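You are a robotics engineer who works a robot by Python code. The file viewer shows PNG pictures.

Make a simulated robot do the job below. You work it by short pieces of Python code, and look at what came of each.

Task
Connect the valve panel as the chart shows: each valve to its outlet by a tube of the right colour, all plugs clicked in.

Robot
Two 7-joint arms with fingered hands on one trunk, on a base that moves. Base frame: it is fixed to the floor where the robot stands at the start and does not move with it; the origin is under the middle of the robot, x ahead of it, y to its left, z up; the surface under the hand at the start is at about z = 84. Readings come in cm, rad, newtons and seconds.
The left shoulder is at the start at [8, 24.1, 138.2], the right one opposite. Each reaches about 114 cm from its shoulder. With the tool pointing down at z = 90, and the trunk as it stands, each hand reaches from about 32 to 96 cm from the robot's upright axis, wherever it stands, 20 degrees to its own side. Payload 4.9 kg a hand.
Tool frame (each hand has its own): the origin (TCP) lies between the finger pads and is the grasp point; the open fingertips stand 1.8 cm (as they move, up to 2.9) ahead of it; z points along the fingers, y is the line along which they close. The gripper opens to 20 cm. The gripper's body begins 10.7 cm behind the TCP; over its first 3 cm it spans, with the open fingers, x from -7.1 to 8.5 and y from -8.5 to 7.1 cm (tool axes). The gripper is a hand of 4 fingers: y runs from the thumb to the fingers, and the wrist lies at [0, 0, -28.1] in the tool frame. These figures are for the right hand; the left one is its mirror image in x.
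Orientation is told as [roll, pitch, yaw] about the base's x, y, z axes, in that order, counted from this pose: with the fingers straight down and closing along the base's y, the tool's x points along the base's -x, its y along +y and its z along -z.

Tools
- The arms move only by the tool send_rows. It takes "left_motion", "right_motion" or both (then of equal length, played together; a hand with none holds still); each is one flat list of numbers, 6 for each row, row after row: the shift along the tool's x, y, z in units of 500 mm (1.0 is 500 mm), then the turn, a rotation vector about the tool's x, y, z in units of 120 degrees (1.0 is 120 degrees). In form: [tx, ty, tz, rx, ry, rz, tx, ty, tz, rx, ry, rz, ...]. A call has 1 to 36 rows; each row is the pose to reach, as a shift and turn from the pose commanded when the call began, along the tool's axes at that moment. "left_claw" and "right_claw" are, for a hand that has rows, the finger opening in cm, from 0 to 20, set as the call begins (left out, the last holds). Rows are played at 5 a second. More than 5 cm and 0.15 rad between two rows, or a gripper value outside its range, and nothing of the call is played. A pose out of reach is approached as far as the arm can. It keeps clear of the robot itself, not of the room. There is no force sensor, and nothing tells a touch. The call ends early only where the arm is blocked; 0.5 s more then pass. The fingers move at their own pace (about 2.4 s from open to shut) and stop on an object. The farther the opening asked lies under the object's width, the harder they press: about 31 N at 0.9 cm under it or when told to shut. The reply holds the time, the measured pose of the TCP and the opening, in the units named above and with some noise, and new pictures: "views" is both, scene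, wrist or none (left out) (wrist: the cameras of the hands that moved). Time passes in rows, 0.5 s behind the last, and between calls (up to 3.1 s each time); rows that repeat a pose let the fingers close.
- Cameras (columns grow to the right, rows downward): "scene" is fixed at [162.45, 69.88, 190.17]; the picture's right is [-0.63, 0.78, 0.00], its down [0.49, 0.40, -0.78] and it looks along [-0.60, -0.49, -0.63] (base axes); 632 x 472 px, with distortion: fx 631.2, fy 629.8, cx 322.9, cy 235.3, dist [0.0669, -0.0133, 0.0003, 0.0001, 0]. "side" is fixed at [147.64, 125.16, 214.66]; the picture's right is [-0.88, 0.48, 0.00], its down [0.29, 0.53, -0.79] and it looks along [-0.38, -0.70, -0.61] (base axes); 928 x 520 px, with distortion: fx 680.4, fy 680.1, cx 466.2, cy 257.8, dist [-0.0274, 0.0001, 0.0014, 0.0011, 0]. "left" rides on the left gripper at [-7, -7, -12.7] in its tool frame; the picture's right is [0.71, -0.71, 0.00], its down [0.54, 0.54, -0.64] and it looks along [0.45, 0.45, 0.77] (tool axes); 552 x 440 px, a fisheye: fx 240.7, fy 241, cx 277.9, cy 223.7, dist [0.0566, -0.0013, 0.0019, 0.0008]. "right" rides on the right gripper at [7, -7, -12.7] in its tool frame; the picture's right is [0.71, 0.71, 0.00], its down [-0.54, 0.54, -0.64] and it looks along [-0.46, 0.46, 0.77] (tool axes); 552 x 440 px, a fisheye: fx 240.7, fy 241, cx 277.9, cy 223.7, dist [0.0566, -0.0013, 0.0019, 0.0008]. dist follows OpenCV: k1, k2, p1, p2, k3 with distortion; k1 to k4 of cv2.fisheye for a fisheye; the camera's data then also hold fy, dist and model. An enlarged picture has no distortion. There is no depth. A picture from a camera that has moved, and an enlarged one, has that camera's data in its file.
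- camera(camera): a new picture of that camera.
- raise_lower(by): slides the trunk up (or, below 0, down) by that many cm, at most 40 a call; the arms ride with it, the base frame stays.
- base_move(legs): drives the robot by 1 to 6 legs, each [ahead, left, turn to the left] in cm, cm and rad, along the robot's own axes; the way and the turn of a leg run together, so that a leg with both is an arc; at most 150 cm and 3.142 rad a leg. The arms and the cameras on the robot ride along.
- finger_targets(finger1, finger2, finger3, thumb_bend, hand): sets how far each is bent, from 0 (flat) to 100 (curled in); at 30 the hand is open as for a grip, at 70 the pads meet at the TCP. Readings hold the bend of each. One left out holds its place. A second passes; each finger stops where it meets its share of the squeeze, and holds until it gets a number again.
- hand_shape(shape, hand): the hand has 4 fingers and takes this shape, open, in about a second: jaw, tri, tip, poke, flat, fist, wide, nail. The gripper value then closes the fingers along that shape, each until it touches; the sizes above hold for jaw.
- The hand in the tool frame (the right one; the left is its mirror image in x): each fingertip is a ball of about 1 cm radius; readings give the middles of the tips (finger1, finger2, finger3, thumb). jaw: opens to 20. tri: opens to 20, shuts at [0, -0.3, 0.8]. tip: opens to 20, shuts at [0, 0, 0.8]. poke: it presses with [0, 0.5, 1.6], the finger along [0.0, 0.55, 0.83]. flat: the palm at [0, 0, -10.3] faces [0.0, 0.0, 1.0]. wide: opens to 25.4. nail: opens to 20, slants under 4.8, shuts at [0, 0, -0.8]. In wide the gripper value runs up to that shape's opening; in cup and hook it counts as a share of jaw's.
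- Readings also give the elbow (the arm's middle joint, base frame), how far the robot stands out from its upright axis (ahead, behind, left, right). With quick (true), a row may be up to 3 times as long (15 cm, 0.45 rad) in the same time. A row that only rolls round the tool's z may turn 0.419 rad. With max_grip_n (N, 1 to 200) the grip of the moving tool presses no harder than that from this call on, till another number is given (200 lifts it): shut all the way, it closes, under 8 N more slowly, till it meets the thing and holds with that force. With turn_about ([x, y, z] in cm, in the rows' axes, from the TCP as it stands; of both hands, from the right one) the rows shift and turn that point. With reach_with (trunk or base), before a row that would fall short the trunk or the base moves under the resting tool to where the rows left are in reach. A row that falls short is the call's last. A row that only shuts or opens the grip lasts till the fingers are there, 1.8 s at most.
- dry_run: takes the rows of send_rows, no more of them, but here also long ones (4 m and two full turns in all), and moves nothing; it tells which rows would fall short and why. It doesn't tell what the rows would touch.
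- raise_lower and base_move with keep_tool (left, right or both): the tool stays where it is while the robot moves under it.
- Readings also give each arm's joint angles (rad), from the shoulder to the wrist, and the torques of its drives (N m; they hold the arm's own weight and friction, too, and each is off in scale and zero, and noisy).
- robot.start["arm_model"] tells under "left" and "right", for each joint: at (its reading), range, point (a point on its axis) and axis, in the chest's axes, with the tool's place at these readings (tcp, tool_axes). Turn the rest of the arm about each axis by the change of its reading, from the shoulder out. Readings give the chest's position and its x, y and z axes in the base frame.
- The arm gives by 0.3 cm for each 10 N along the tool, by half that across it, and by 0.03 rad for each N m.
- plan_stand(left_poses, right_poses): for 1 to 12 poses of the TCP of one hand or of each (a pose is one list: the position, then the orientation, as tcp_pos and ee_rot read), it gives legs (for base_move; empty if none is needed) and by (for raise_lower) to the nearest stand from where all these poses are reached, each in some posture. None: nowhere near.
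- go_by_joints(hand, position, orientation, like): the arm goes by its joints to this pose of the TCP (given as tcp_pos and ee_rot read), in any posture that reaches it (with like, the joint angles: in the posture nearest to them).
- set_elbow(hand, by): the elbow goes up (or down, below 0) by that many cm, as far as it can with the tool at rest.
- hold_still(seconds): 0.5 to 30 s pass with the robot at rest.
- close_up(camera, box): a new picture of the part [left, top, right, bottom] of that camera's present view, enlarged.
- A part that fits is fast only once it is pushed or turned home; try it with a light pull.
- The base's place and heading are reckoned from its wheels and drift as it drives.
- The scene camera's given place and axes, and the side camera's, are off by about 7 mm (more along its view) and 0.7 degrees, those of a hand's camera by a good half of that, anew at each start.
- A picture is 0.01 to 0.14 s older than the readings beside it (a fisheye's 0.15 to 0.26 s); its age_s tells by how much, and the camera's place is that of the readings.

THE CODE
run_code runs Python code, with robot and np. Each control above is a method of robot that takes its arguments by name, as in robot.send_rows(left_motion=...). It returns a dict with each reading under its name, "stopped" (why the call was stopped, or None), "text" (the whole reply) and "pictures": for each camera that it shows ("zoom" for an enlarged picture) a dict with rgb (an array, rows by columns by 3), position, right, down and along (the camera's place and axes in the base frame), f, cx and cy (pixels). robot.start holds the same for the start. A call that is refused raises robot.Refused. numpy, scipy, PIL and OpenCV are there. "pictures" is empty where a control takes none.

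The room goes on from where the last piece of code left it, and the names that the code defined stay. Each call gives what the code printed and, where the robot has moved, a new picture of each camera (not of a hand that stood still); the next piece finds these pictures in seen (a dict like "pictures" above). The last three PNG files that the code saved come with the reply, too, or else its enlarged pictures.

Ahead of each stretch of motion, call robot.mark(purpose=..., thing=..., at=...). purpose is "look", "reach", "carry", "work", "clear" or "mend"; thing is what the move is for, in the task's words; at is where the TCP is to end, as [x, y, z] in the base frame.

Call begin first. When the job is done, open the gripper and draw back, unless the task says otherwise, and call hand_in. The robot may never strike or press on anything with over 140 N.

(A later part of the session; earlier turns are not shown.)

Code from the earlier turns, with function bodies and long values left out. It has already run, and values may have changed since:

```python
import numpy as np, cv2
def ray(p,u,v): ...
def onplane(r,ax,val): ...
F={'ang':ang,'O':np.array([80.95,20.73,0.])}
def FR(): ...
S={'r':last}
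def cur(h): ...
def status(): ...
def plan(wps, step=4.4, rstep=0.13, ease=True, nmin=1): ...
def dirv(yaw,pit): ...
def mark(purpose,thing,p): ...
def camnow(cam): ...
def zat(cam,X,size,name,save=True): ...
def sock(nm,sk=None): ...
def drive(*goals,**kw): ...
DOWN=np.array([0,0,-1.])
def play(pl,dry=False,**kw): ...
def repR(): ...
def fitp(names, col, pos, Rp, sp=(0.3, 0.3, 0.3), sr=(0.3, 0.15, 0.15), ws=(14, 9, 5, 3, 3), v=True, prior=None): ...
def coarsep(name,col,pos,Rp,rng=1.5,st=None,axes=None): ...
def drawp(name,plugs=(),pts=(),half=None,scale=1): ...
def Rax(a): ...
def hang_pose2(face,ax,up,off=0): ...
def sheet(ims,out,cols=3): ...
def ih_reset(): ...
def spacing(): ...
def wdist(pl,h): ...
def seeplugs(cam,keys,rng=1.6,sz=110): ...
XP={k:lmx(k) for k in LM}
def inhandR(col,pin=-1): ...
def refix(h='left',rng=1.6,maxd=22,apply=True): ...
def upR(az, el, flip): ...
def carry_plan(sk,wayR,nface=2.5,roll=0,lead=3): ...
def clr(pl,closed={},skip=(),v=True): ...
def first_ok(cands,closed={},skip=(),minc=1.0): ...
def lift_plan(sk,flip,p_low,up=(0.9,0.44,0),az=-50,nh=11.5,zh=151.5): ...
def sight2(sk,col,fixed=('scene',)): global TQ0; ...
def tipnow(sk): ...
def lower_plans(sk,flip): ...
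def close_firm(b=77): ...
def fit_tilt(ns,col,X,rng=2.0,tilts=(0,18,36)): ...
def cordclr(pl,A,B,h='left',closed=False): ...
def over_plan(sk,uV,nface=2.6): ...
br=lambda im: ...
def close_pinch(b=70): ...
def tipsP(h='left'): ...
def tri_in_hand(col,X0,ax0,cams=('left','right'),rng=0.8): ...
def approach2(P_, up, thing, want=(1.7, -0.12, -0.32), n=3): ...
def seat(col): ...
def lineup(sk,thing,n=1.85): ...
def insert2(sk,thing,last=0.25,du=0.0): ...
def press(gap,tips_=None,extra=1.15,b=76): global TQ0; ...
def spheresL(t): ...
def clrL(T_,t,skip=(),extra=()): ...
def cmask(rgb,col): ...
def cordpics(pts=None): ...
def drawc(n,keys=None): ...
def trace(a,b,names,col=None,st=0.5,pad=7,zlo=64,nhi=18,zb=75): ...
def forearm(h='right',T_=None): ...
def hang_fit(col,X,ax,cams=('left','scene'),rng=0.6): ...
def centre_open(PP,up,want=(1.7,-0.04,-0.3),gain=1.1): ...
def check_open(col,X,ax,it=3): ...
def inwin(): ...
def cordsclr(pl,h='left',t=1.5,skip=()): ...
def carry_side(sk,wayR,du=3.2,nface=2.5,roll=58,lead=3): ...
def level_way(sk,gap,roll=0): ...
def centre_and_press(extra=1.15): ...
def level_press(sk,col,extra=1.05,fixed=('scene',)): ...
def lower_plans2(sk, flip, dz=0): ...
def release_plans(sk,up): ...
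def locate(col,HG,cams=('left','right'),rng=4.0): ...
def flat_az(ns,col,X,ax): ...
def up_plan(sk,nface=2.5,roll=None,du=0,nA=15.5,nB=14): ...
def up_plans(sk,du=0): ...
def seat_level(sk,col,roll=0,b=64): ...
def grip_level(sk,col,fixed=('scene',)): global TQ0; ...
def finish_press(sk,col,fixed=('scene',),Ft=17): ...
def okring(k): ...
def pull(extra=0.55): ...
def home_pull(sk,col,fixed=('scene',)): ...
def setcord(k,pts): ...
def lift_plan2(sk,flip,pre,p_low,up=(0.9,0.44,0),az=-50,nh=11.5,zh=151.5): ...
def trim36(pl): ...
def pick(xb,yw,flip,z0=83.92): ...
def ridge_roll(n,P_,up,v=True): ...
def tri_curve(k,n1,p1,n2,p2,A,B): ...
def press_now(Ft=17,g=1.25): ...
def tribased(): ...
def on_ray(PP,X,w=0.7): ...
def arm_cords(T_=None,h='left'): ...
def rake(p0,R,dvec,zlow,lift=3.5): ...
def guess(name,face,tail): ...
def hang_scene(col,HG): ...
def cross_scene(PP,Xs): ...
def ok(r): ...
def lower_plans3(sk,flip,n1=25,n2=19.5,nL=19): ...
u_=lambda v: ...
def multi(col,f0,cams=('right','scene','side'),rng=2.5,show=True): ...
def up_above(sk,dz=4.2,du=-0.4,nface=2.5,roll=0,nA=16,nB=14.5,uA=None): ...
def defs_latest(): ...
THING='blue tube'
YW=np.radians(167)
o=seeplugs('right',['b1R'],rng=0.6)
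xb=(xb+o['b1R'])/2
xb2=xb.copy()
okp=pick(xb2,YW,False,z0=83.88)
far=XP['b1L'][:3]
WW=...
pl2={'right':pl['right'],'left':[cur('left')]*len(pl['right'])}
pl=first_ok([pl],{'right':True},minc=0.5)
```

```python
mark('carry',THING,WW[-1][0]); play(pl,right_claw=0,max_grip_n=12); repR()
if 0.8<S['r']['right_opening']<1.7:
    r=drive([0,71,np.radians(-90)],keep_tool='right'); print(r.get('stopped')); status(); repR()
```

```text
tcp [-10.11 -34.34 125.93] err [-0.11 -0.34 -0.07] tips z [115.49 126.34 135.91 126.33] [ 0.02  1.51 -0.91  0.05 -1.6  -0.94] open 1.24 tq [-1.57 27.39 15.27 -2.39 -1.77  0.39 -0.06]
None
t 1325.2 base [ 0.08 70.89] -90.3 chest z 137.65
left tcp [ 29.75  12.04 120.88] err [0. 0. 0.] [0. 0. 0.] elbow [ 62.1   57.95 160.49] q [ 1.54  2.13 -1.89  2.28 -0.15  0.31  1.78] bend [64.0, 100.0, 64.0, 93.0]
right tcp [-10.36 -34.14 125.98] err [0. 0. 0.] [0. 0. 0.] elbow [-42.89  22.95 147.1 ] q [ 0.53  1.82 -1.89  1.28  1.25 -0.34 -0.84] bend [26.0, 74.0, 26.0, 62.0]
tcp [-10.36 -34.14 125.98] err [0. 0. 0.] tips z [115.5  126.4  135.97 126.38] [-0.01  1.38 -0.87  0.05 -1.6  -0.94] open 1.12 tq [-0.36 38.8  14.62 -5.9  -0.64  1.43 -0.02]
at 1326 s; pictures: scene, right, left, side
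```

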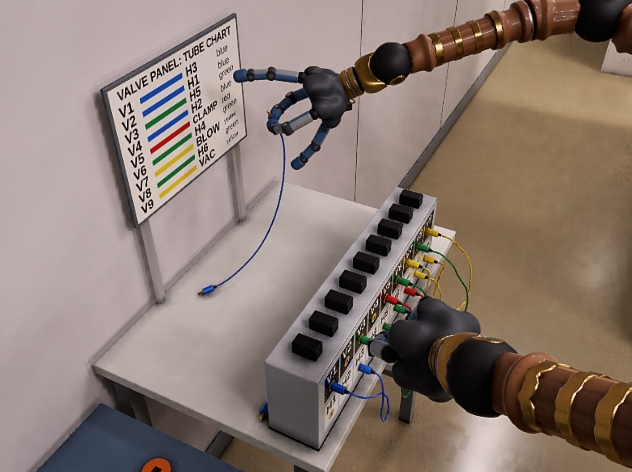

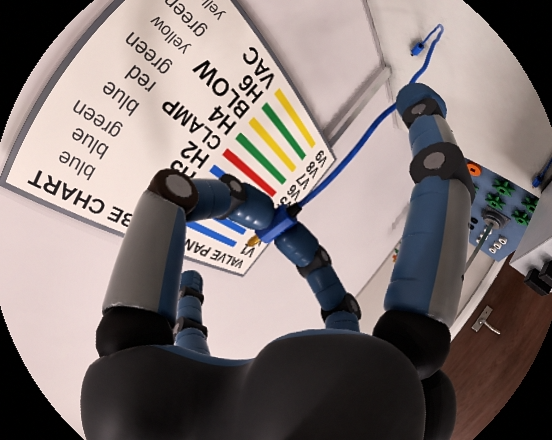

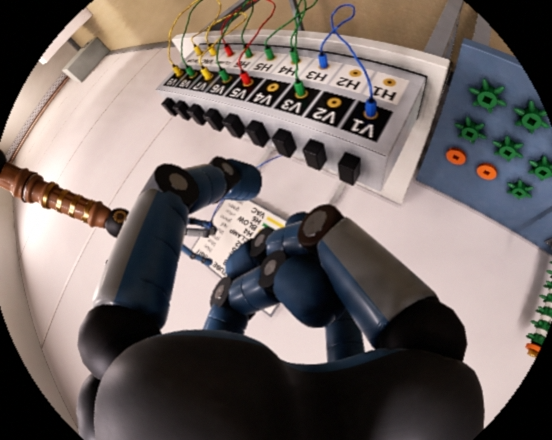

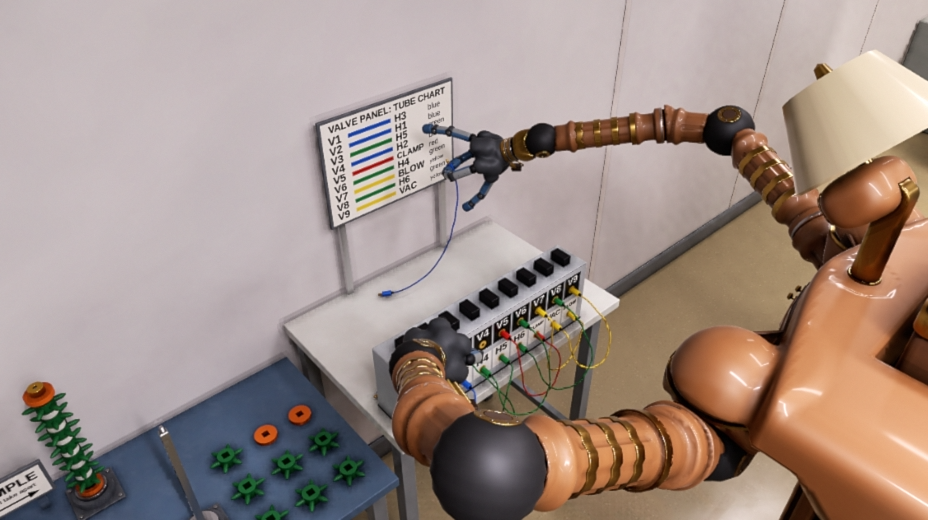

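```python
im=refix()
print(onplane(ray(camnow('scene'),207,290),2,84.6) if False else '')
UPH=np.array([0.8,0.6,0]); pl,HG=lift_plan('V4',False,(2,-35.5),UPH); print(len(pl['left']),wdist(pl,'right'),wdist(pl,'left'))
pl=first_ok([pl],{'right':True})
if pl: cordsclr(pl,t=2.75)
a=zat('scene',[5,-42,85],110,'a',0); sheet([a['rgb'],im],'a',2)
```

```text
left [('V2', 60)] shift [-1.16  1.04 -0.82] rot [ 0.07 -0.04 -0.04] res 0.1
true - reckoned [-1.32  0.99 -0.83]

panel clearance of the hanging plug 8.0 hang [ 5.86 13.08 99.98]
33 [75. 75. 75. 76. 76. 77. 78. 78. 79. 80. 80. 81. 80. 80. 79. 77. 75. 73. 70. 67. 64. 61. 58. 56. 53. 50. 47. 45. 43. 42. 41. 40. 40.] [44. 44. 44. 44. 44. 44. 44. 44. 44. 44. 44. 44. 44. 44. 44. 44. 44. 44. 44. 44. 44. 44. 44. 43. 42. 40. 39. 38. 38. 37. 37. 37. 37.]
rows 33 every row is in reach
right chart 9.2 (row 3, at [-12.6   0.   -1. ]); wall 14.2 (row 6, at [-12.6   0.   -1. ]); blocks 19.1 (row 0, at [10.1  0.  -5. ])
left V3 10.5 (row 32, at [4.  0.  0.9]); panel 11.8 (row 29, at [ 6.   0.  -1.2]); V1 11.8 (row 30, at [ 6.   0.  -1.2])
hands 26.4 (row 32)
candidate 0
left to cords: []
at 1326 s; pictures: scene, side, a.png
```

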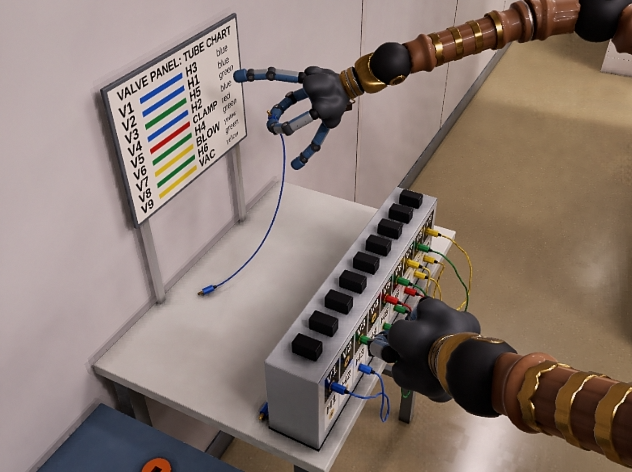

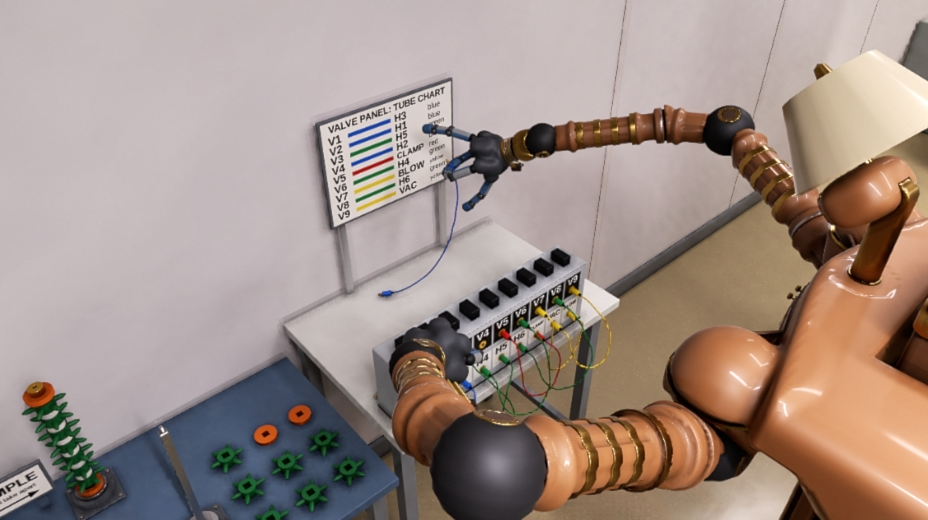

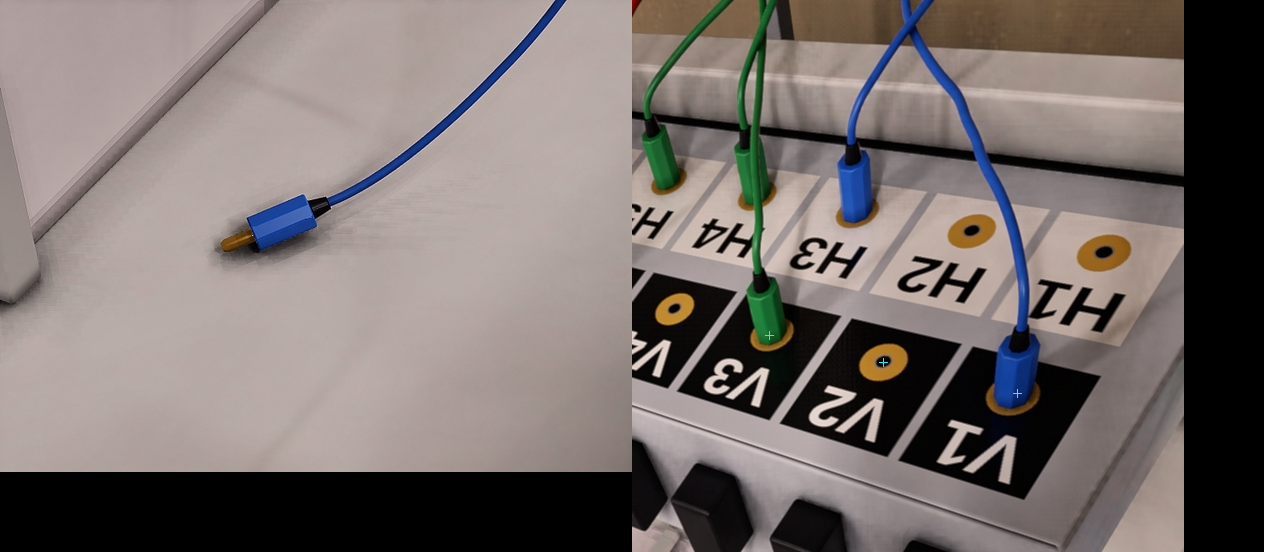

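```python
F['O']=F['O']-FR()@np.array([-0.84,1.32,0]); im=refix(maxd=32); im=refix(maxd=32); sheet([im],'a',1)
pl,HG=lift_plan('V4',False,(2,-35.5),UPH); print(len(pl['left']),wdist(pl,'right').max(),wdist(pl,'left').min())
pl=first_ok([pl],{'right':True})
if pl: cordsclr(pl,t=2.75)
```

```text
left [('V1', 38), ('V2', 53), ('V3', 37), ('H1', 60), ('H2', 57), ('V4', 47), ('H3', 32), ('V5', 39)] shift [ 0.07  0.56 -0.1 ] rot [-0.12  0.35 -0.31] res 1.5
true - reckoned [ 0.02  0.46 -0.12]
left [('V1', 37), ('V2', 53), ('V3', 34), ('H1', 60), ('H2', 59), ('V4', 43), ('H3', 35), ('V5', 33)] shift [ 0.06  0.17 -0.1 ] rot [-0.15  0.28 -0.26] res 1.5
true - reckoned [ 0.    0.06 -0.11]
panel clearance of the hanging plug 8.0 hang [ 5.86 13.08 99.98]
33 82.0 38.0
rows 33 every row is in reach
right chart 10.2 (row 4, at [-12.6   0.   -1. ]); wall 14.5 (row 7, at [-12.6   0.   -1. ]); blocks 17.5 (row 0, at [12.6  0.  -1. ])
left V3 10.5 (row 32, at [4.  0.  0.9]); V1 12.1 (row 30, at [ 6.   0.  -1.2]); panel 12.3 (row 30, at [ 6.   0.  -1.2])
hands 26.4 (row 32)
candidate 0
left to cords: []
at 1326 s; pictures: scene, side, a.png
```

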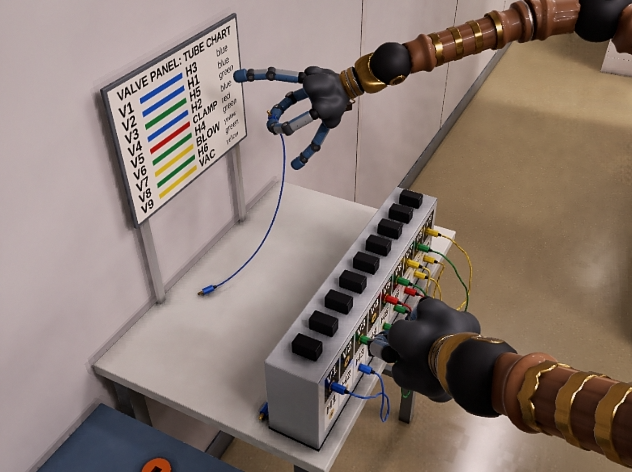

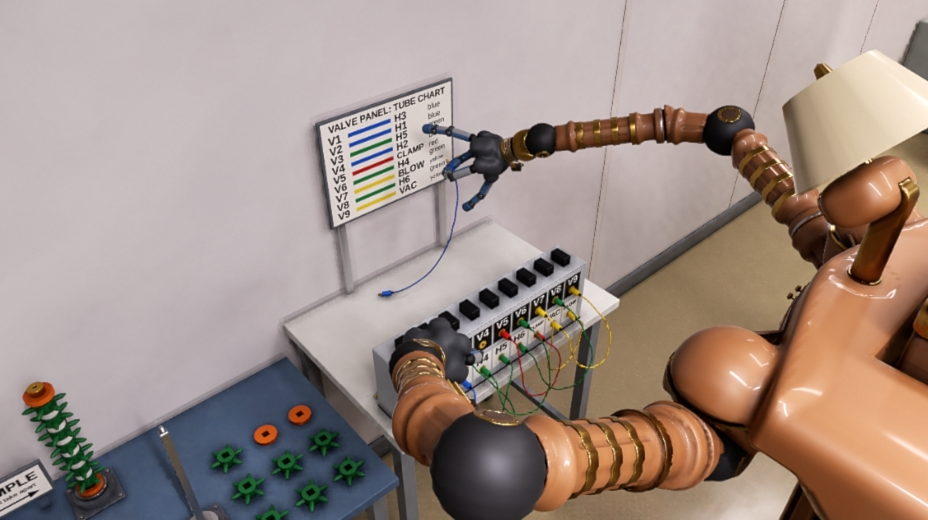

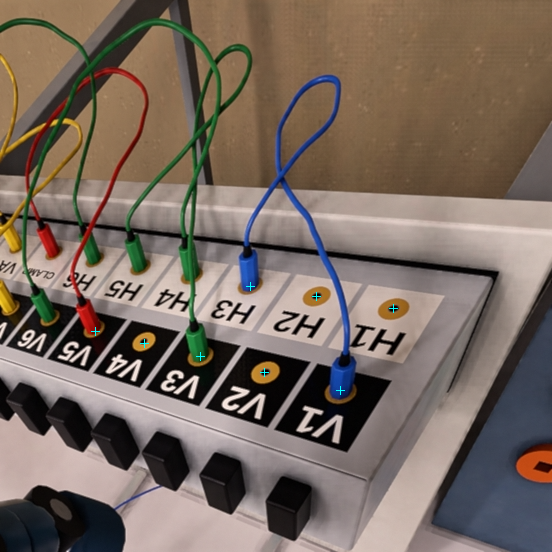

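```python
mark('carry',THING,pl['right'][-1][0]); play(pl); status(); repR()
```

```text
t 1333.8 base [-0.74 72.73] -90.3 chest z 137.66
left tcp [ 12.71  18.21 102.51] err [-0.11 -0.09  0.22] [-0.25 -0.05 -0.22] elbow [ 60.41  40.9  147.06] q [ 1.08  1.85 -2.3   2.43 -0.24 -0.36  1.7 ] bend [64.0, 100.0, 64.0, 93.0]
right tcp [  7.38  11.68 151.43] err [ 0.19  0.18 -0.07] [ 0.12 -0.06 -0.29] elbow [-49.78  28.25 147.4 ] q [ 0.68  1.74 -1.04  2.35  0.9  -1.18 -0.37] bend [26.0, 74.0, 26.0, 62.0]
tcp [  7.38  11.68 151.43] err [ 0.19  0.18 -0.07] tips z [140.13 151.67 162.42 151.62] [-0.01  1.38 -0.87  0.05 -1.6  -0.94] open 1.12 tq [-1.61 23.7  12.39 -6.56 -1.89  0.89 -0.07]
at 1334 s; pictures: scene, right, left, side
```

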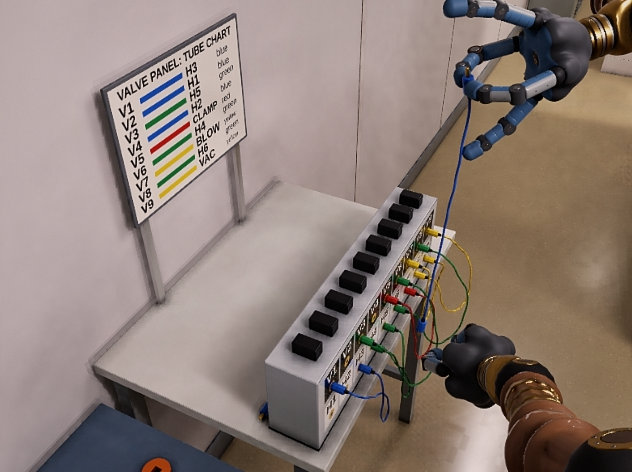

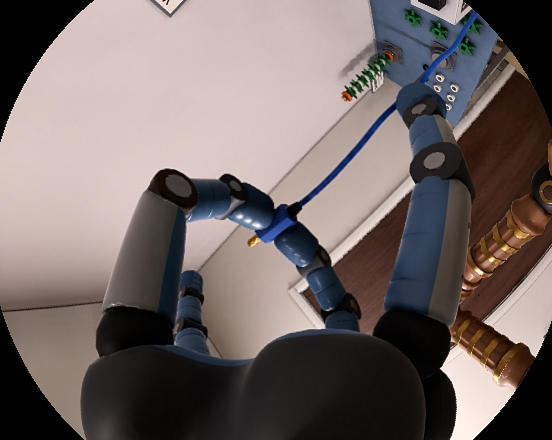

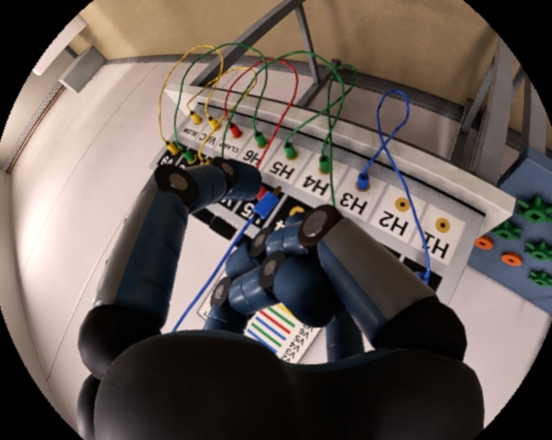

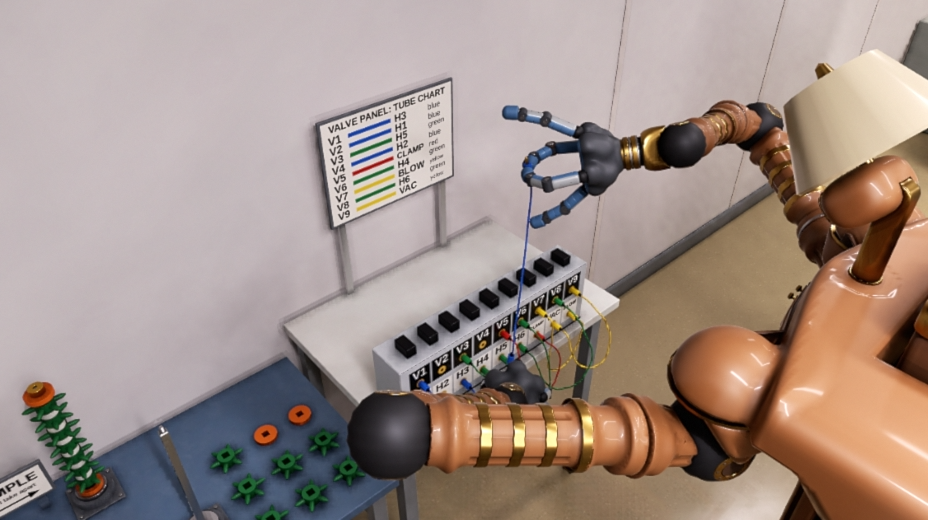

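```python
refix(); X,R_,az=hang_fit('b',HG,DOWN,rng=2.5); print(X,az); ridge_roll('wscene',(X,R_),UPH)
```

```text
left [('V4', 31), ('H2', 52), ('H1', 60), ('H3', 37)] shift [ 0.2   0.05 -0.1 ] rot [-0.07  0.03 -0.16] res 0.8
true - reckoned [ 0.13  0.02 -0.18]
['wleft'] [ 6.27 12.09 99.22] axis [ 0.04 -0.01 -1.  ] d [ 0.11  0.37 -0.59] [ 4.3  0.4 -2.1] ['83/141']
['wscene'] [ 6.49 12.23 99.49] axis [ 0.02 -0.03 -1.  ] d [ 0.09 -0.01 -0.02] [ 4.2  1.6 -1. ] ['104/112']
tri [ 6.31 12.18 99.25] [0.02 0.02]
axis [ 0.03 -0.03 -1.  ] flat normals at az 40 +45k [np.int64(182), np.int64(180), np.int64(172)]
left only left face from pinch (ax,left,up) [ 2.75 -0.99 -8.23] axis left/up deg [-1.9  0.5]
tri left face from pinch (ax,left,up) [ 2.72 -0.95 -8.14] axis left/up deg [-1.9  0.5]
[ 6.32 12.17 99.24] 39.723587773559814
ridges [-0.81, -0.67, -0.16, 0.44, 0.51, 0.78] sides [-0.81  0.78]
flats off by [(-7, np.float64(0.224)), (-8, np.float64(0.224)), (-6, np.float64(0.223)), (-9, np.float64(0.22))] flat az 44
at 1340 s; pictures: a.png
```

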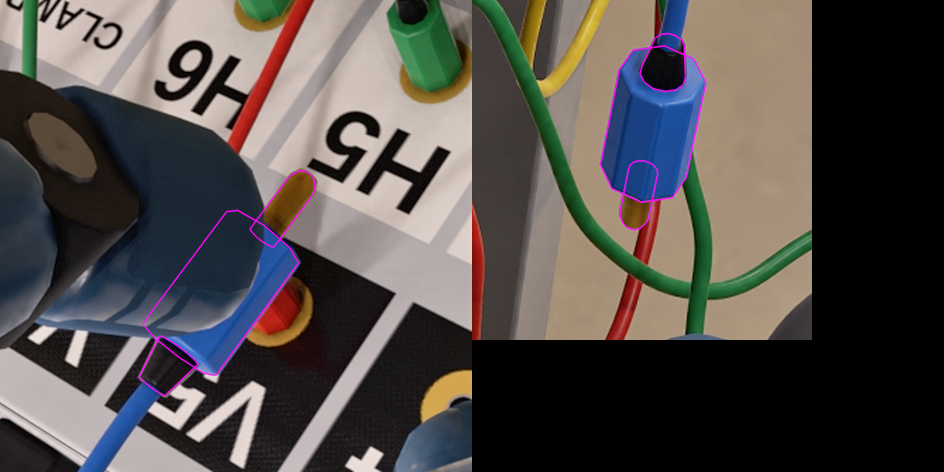

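```python
ax=R_[:,0]; UPH=np.array([np.cos(np.radians(42)),np.sin(np.radians(42)),0])
T1=hang_pose2(X,ax,UPH,2.6); pl=plan({'left':[T1]},step=2.5); pl=first_ok([pl]); cordsclr(pl,t=2.75); print(wdist(pl,'left'))
if pl: mark('reach',THING,T1[0]); play(pl); status()
```

```text
rows 4 every row is in reach
left V3 6.9 (row 3, at [4.  0.  0.9]); panel 9.3 (row 3, at [ 6.   0.  -1.2]); blocks 10.8 (row 3, at [ 6.   0.  -1.2])
candidate 0
left to cords: []
[38. 39. 39. 40.]
t 1345.7 base [-0.61 72.75] -90.3 chest z 137.66
left tcp [  8.64  14.42 101.63] err [-0.07 -0.02  0.07] [-0.07 -0.16 -0.13] elbow [ 55.97  34.86 146.24] q [ 0.9   1.82 -2.28  2.4  -0.11 -0.57  1.71] bend [64.0, 100.0, 64.0, 93.0]
right tcp [  7.5   11.72 151.45] err [ 0.17  0.2  -0.05] [ 0.1  -0.03 -0.4 ] elbow [-49.52  28.71 147.4 ] q [ 0.68  1.74 -1.04  2.35  0.9  -1.18 -0.37] bend [26.0, 74.0, 26.0, 62.0]
at 1346 s; pictures: scene, left, side
```

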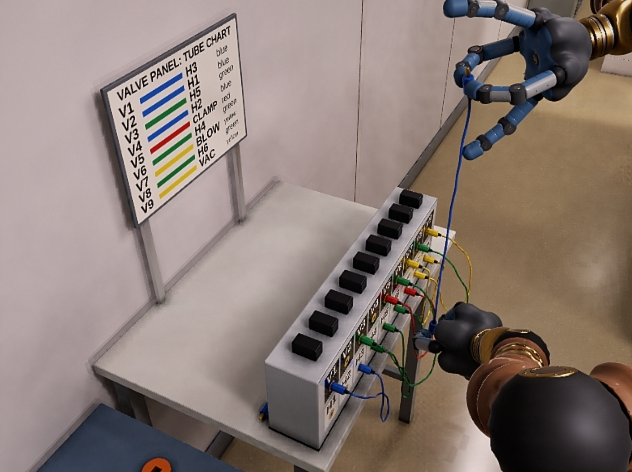

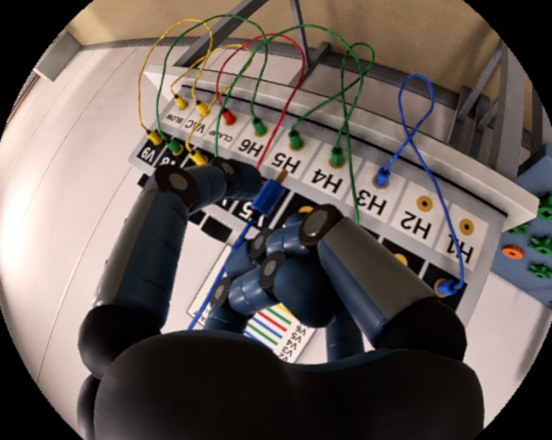

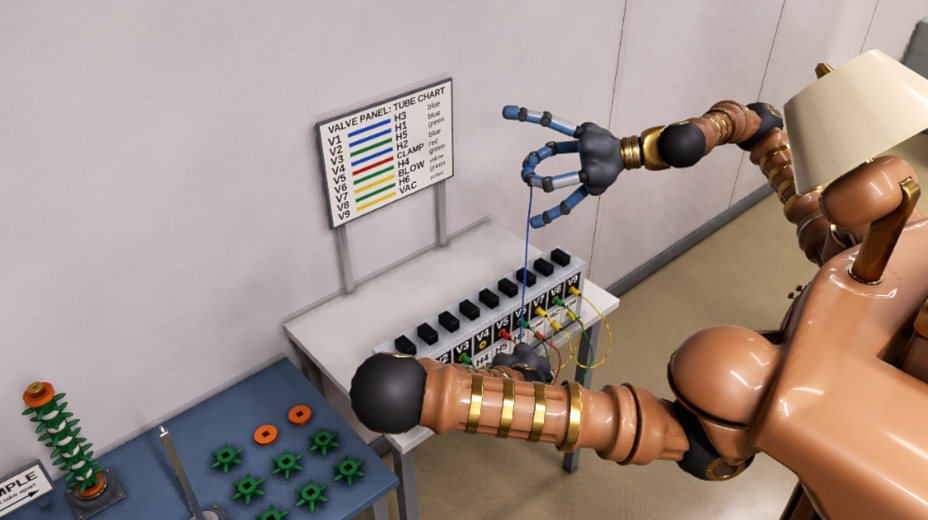

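```python
PP=check_open('b',X,ax); ridge_roll('wleft',PP,UPH)
zat('scene',X,60,'wscene',0); p_,_=coarsep('wscene','b',X,R_,rng=1.0); fsn=fitp(['wscene'],'b',p_,R_,sp=(.5,.5,.3),sr=(.3,.1,.1),ws=(7,4,3,3),v=False); print(fsn[0])
X=cross_scene(PP,fsn[0]); tribased(); sheet([drawp('wscene',[fsn],half=200)],'b',1)
```

```text
left face from pinch (ax,left,up) [ 2.02 -0.05 -2.65] axis left/up deg [1.  1.2]
[ 6.26 12.07 99.03] flats off by 1 [(149, 0.0), (152, 0.0), (150, 0.0)]
ridges [-0.84, -0.59, 0.03, 0.64, 0.84, 1.01] sides [-0.84  0.84]
flats off by [(5, np.float64(0.224)), (4, np.float64(0.224)), (3, np.float64(0.224)), (2, np.float64(0.224))] flat az 37
[ 6.22 12.21 99.24]
crossed [ 6.3  12.17 99.06] [0.09 0.09] left only [ 6.26 12.07 99.03]
tri-based [ 1.99 -0.02 -2.55]
at 1354 s; pictures: a.png, b.png
```

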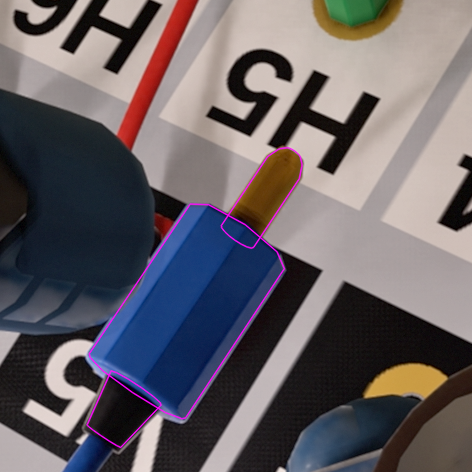

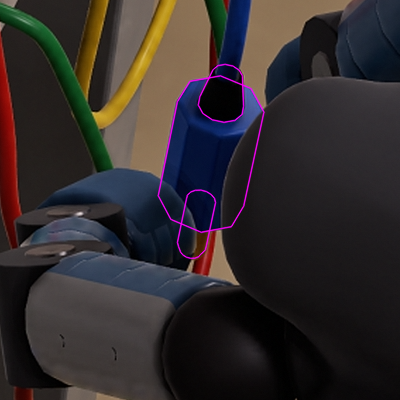

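```python
out=[]; ims=[]
for i in range(6):
    r_=robot.camera(camera='left'); im_=r_['pictures']['left']['rgb'] if 'left' in r_['pictures'] else list(r_['pictures'].values())[0]['rgb']
    m_=cmask(im_,'b')[165:225,245:300]; ys,xs=np.nonzero(m_); out.append((r_.get('time_s'),round(xs.mean(),1),round(ys.mean(),1),len(xs))); ims.append(cv2.resize(im_[150:250,220:320],None,fx=3,fy=3))
print(out); sheet(ims,'a',6)
```

```text
[(None, np.float64(21.4), np.float64(31.3), 489), (None, np.float64(21.7), np.float64(31.8), 522), (None, np.float64(21.7), np.float64(31.7), 516), (None, np.float64(21.7), np.float64(31.7), 526), (None, np.float64(21.5), np.float64(31.6), 501), (None, np.float64(21.6), np.float64(31.4), 501)]
at 1361 s; pictures: a.png
```

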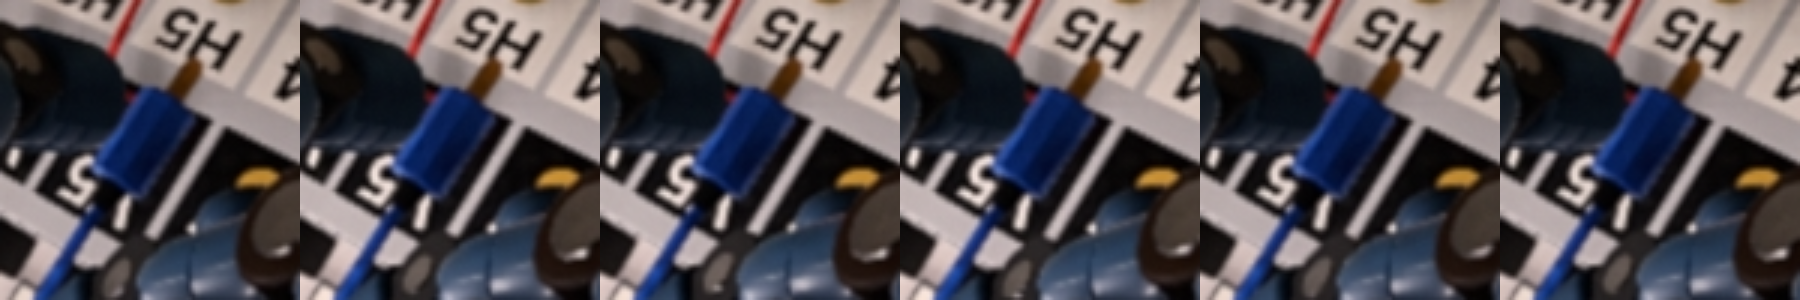

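```python
PP=check_open('b',X,ax); ro,fl=ridge_roll('wleft',PP,UPH)
zat('scene',X,60,'wscene',0); fsn=fitp(['wscene'],'b',fsn[0],fsn[1],sp=(.5,.5,.3),sr=(.3,.1,.1),ws=(7,4,3,3),v=False); X=cross_scene(PP,fsn[0]); tribased()
UPH=np.array([np.cos(np.radians(40)),np.sin(np.radians(40)),0]); P2=on_ray(PP,X,0.8); P2=(P2[0],Rax(u_(PP[1][:,0]+ax)))
approach2(P2,UPH,THING,want=(1.65,0.02,-0.27))
```

```text
left face from pinch (ax,left,up) [ 2.02 -0.05 -2.63] axis left/up deg [0.9 1. ]
[ 6.27 12.09 99.04] flats off by 1 [(149, 0.0), (147, 0.0), (151, 0.0)]
ridges [-0.84, -0.59, 0.02, 0.64, 0.84, 0.95, 1.02] sides [-0.84  0.84]
flats off by [(4, np.float64(0.224)), (3, np.float64(0.224)), (2, np.float64(0.224)), (1, np.float64(0.224))] flat az 38
crossed [ 6.31 12.18 99.06] [0.1 0.1] left only [ 6.27 12.09 99.04]
tri-based [ 1.99 -0.01 -2.54]
rows 3 every row is in reach
left V3 5.2 (row 2, at [ 6.   0.  -1.2]); panel 7.5 (row 2, at [ 6.   0.  -1.2]); blocks 9.1 (row 2, at [ 6.   0.  -1.2])
candidate 0
t 1371.4 base [-0.61 72.75] -90.3 chest z 137.55
left tcp [  6.96  12.76 101.35] err [-0.1  -0.06  0.13] [-0.05 -0.05 -0.1 ] elbow [ 54.22  33.06 146.62] q [ 0.85  1.83 -2.28  2.34 -0.1  -0.51  1.73] bend [64.0, 100.0, 64.0, 92.0]
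right tcp [  7.48  11.72 151.44] err [ 0.15  0.2  -0.06] [ 0.12 -0.06 -0.29] elbow [-49.62  28.19 147.44] q [ 0.68  1.75 -1.04  2.35  0.9  -1.18 -0.37] bend [26.0, 74.0, 26.0, 62.0]
at 1371 s; pictures: scene, left, side, a.png
```

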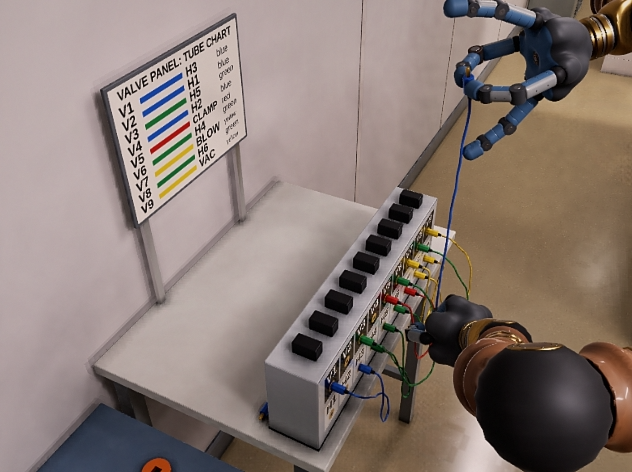

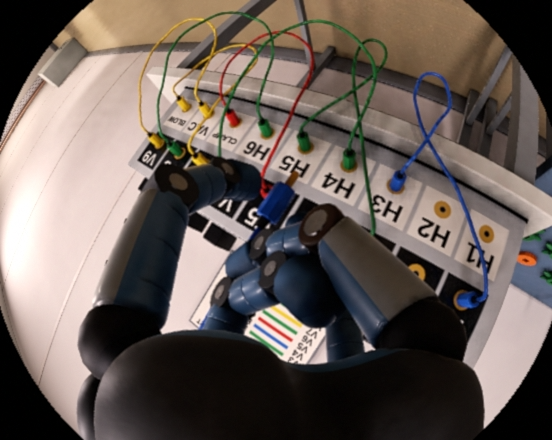

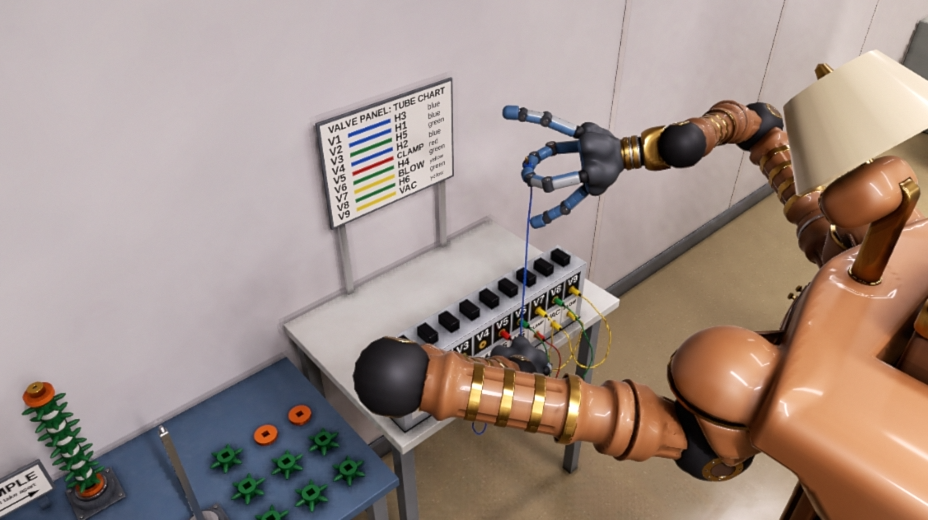

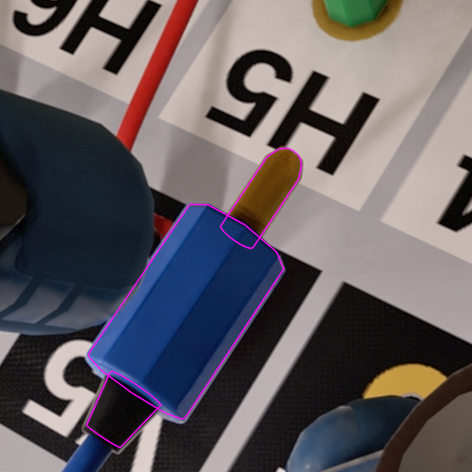

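```python
X=P2[0]; PP=check_open('b',X,P2[1][:,0]); tribased(); ridge_roll('wleft',PP,UPH); print(np.array(S['r']['left_fingertips'])[[0,2]].ravel())
```

```text
left face from pinch (ax,left,up) [ 1.63 -0.1  -0.23] axis left/up deg [0. 0.]
[ 6.38 12.06 99.14] flats off by -1 [(183, 0.0), (182, 0.0), (187, 0.0)]
tri-based [ 1.71  0.03 -0.22]
ridges [-1.04, -0.97, -0.84, -0.58, 0.03, 0.65, 0.83] sides [-0.84  0.83]
flats off by [(3, np.float64(0.224)), (2, np.float64(0.224)), (1, np.float64(0.224)), (0, np.float64(0.223))] flat az 37
[-2.56  0.03  0.85  2.44  0.08  0.69]
at 1371 s; pictures: a.png
```

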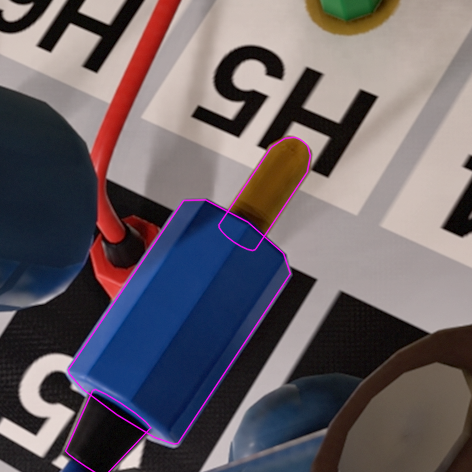

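```python
print(close_pinch(72))
```

```text
bend [66.0, 100.0, 67.0, 93.0] spacing 3.05 [-1.61 -0.01  1.02  1.44  0.07  0.95]
True
at 1373 s; pictures: scene, side
```

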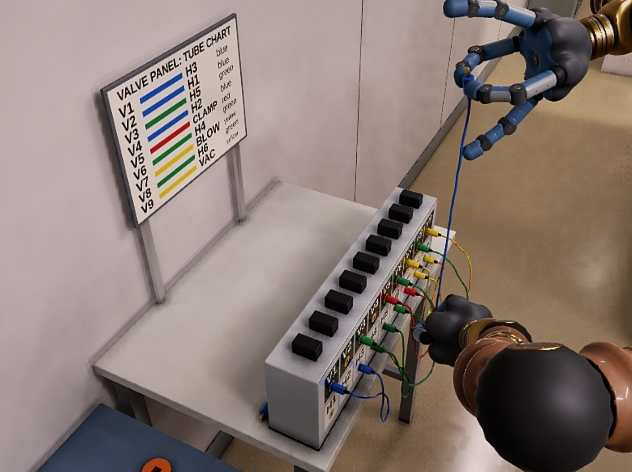

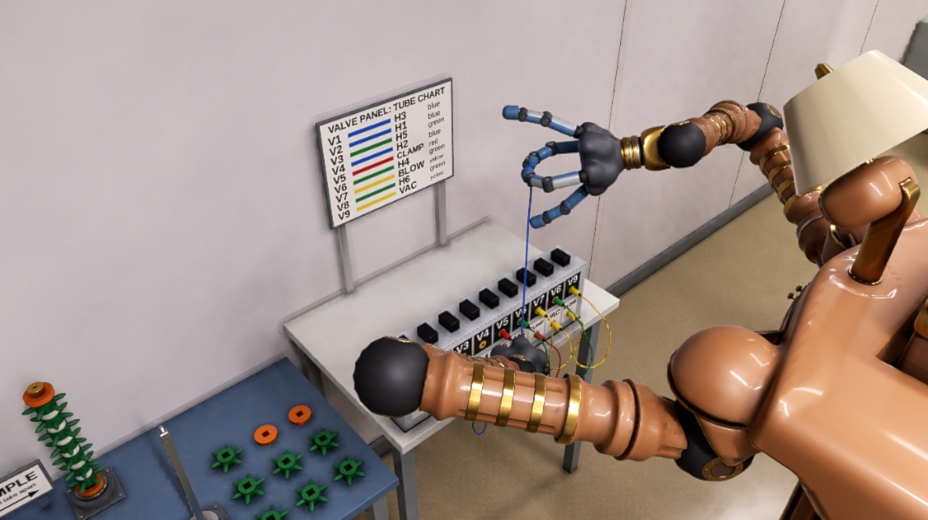

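```python
seat('b'); ih_reset(); ROLL=0; AXS=np.array([0,-1.,0]); u=sock('V4')[0]
ways=[[(np.array([u-15,13,138.]),upR(-25,15,False)),(np.array([u-24,20,111.]),upR(-25,30,False))]]
pl=first_ok((carry_plan('V4',w,nface=2.5,roll=ROLL) for w in ways),{'right':True,'left':True})
if pl:
    print(len(pl['left']),wdist(pl,'right'),wdist(pl,'left')); cordsclr(pl); cordsclr(pl,'right')
    for T_ in pl['left'][-3:]: print(clrL(T_,1.5))
```

```text
left face from pinch (ax,left,up) [ 1.71 -0.11 -0.32] axis left/up deg [-3.1 -0.5]
edges 154
by tips left face from pinch (ax,left,up) [1.56 0.1  0.16] axis left/up deg [-3.1 -0.5]
rel to tips [1.53 0.02 0.25] roll 32.0 spacing 3.05
rows 24 every row is in reach
left V3 1.9 (row 23, at [-3.5  0.  -1.2]); V5 1.9 (row 23, at [ 3.5  0.  -1.2]); panel 3.4 (row 23, at [1.5 0.  0.9])
right blocks 17.0 (row 12, at [ 0.  -6.3 -4.6]); panel 17.2 (row 12, at [ 0.  -6.3 -4.6]); V9 17.8 (row 10, at [12.6  0.  -1. ])
hands 13.7 (row 23)
candidate 0
24 [41. 40. 40. 41. 42. 42. 42. 41. 41. 41. 40. 40. 40. 40. 40. 40. 40. 40. 40. 40. 40. 40. 40. 40.] [42. 42. 42. 42. 42. 43. 43. 43. 44. 44. 44. 45. 45. 45. 45. 45. 45. 45. 45. 45. 45. 45. 47. 48.]
left to cords: ['V3 [] at [-3.5  0.  -1.2]', 'V5 [] at [ 3.5  0.  -1.2]']
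right to cords: []
V5 4.8 [3.5, 0.0, -1.2] | V3 5.0 [-3.5, 0.0, -1.2] | panel 7.0 [0.0, -4.5, -5.0]
V3 3.0 [-3.5, 0.0, -1.2] | V5 3.0 [3.5, 0.0, -1.2] | panel 4.7 [1.5, 0.0, 0.9]
V3 2.3 [-3.5, 0.0, -1.2] | V5 2.3 [3.5, 0.0, -1.2] | panel 3.4 [1.5, 0.0, 0.9]
at 1382 s; pictures: scene, side, a.png
```

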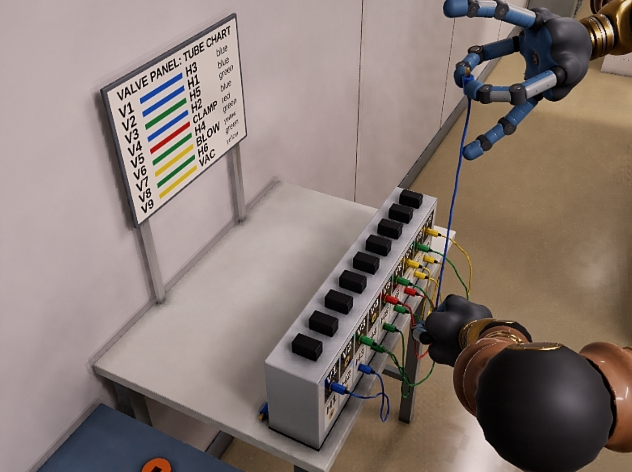

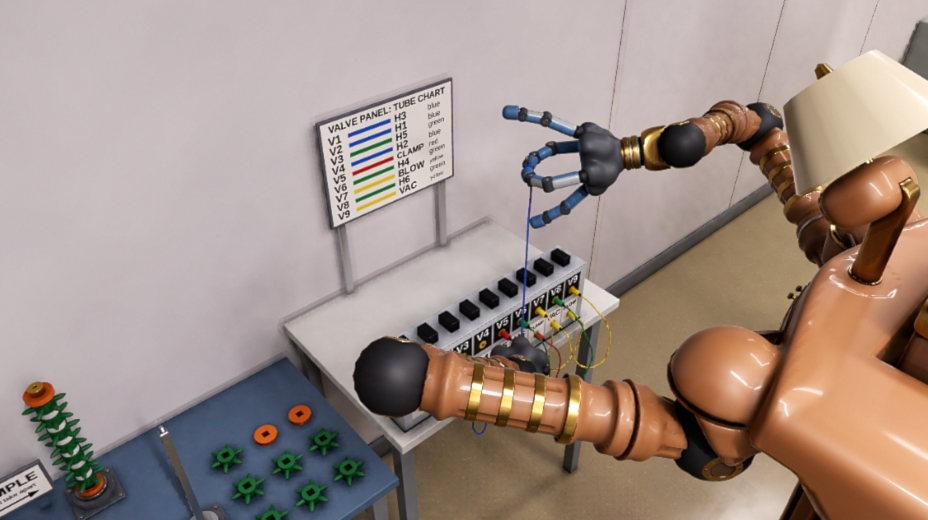

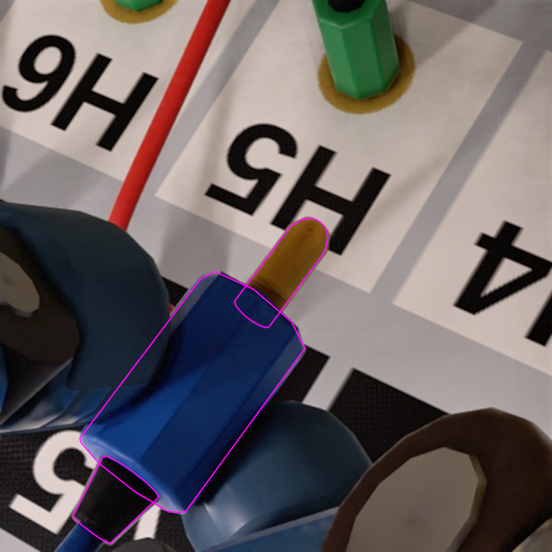

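```python
mark('carry',THING,pl['left'][-1][0]); play(pl); status(); print(spacing())
```

```text
t 1388.8 base [-0.61 72.75] -90.3 chest z 137.62
left tcp [ 6.59  5.02 98.31] err [ 0.2  -0.05 -0.12] [ 0.15 -0.11 -0.2 ] elbow [ 34.01  23.26 151.67] q [ 0.32  1.96 -2.35  2.16  0.67 -1.02 -0.87] bend [66.0, 100.0, 67.0, 93.0]
right tcp [-17.3   19.67 110.87] err [ 0.31 -0.33 -0.13] [-0.04 -0.22 -0.08] elbow [-64.96  62.05 117.53] q [ 1.61  1.12 -1.73  2.4   1.57 -0.82 -2.05] bend [26.0, 74.0, 26.0, 62.0]
3.0518518967997115
at 1389 s; pictures: scene, right, left, side
```

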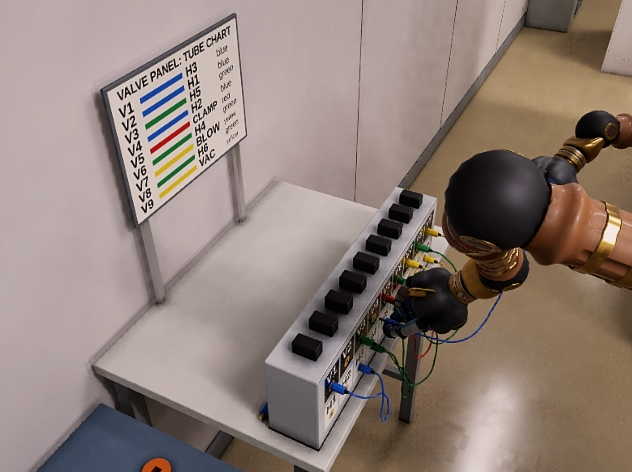

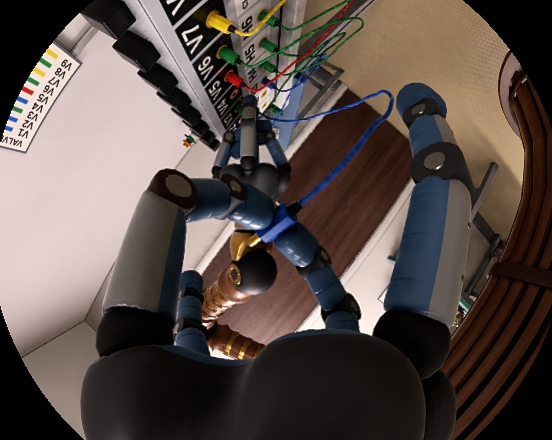

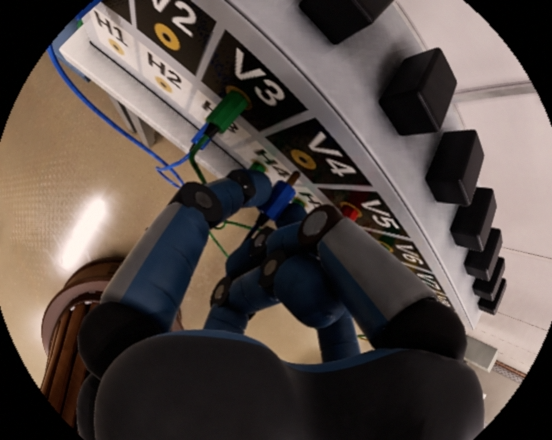

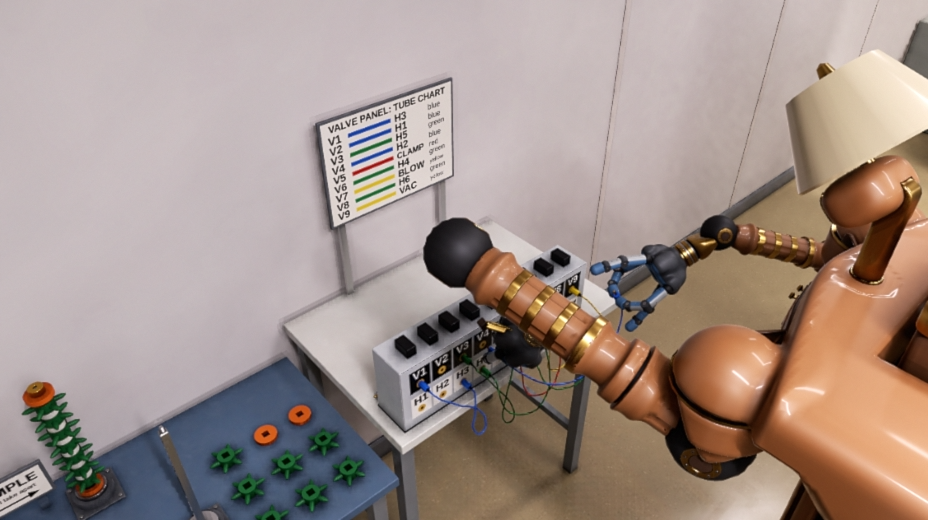

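```python
sight2('V4','b',('scene',))
```

```text
left [('V4', 59), ('H4', 33), ('V2', 59), ('V3', 36), ('V4', 47)] shift [-0.25 -0.21  0.19] rot [ 0.12  0.39 -0.85] res 1.2
scene [('V3', 39), ('V4', 57), ('V5', 39), ('H5', 24)] shift [-0.01 -0.02  0.01] rot [ 0. -0. -0.] res 0.2
left face from pinch (ax,left,up) [ 1.61  0.05 -0.11] axis left/up deg [-2.8  0.3]
edges [np.int64(148), np.int64(85)]
tip - socket (u,n,z) [-0.14  1.08  0.22] face [-0.08  2.52  0.22] axis err deg (u,z) [-2.2  0.1]
tips [-1.61 -0.01  1.02  1.44  0.07  0.95] left by tips 0.09
off [-0.35 -0.32  0.27]
at 1389 s; pictures: a.png
```

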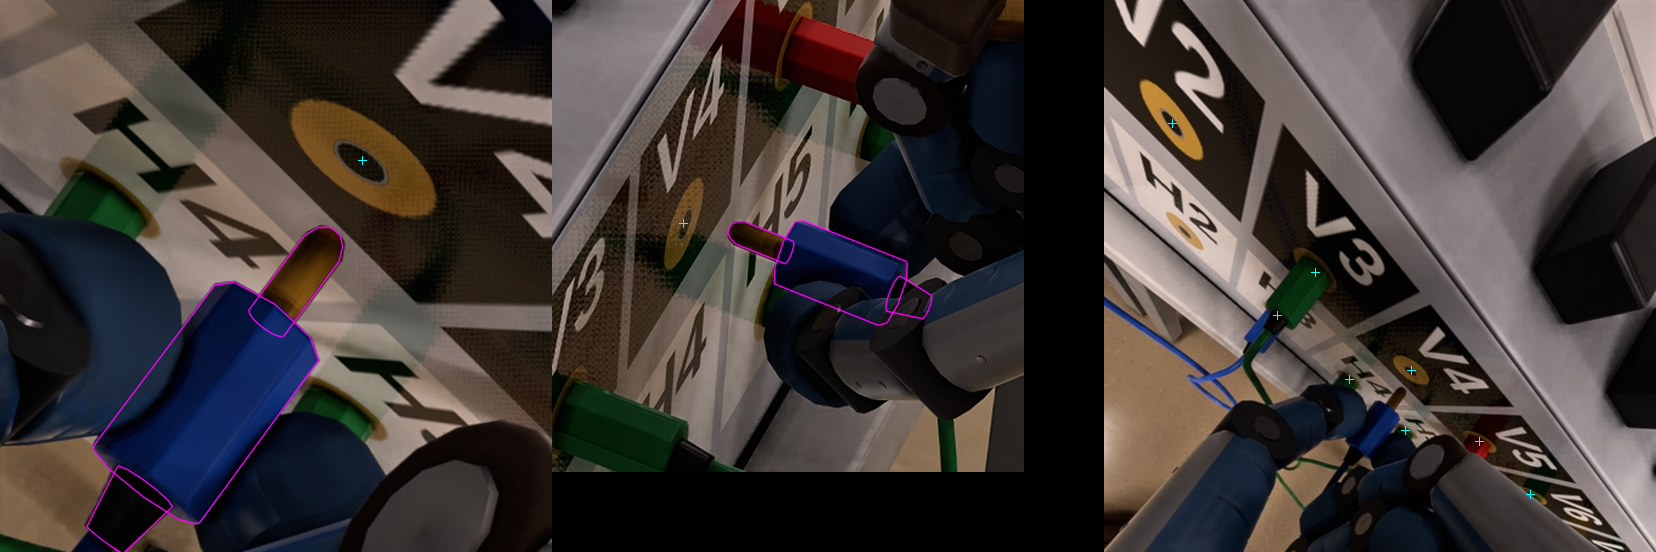

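```python
lineup('V4',THING,n=1.9)
```

```text
tip now [-0.13  0.61  0.05]
at 1390 s; pictures: scene, left, side
```

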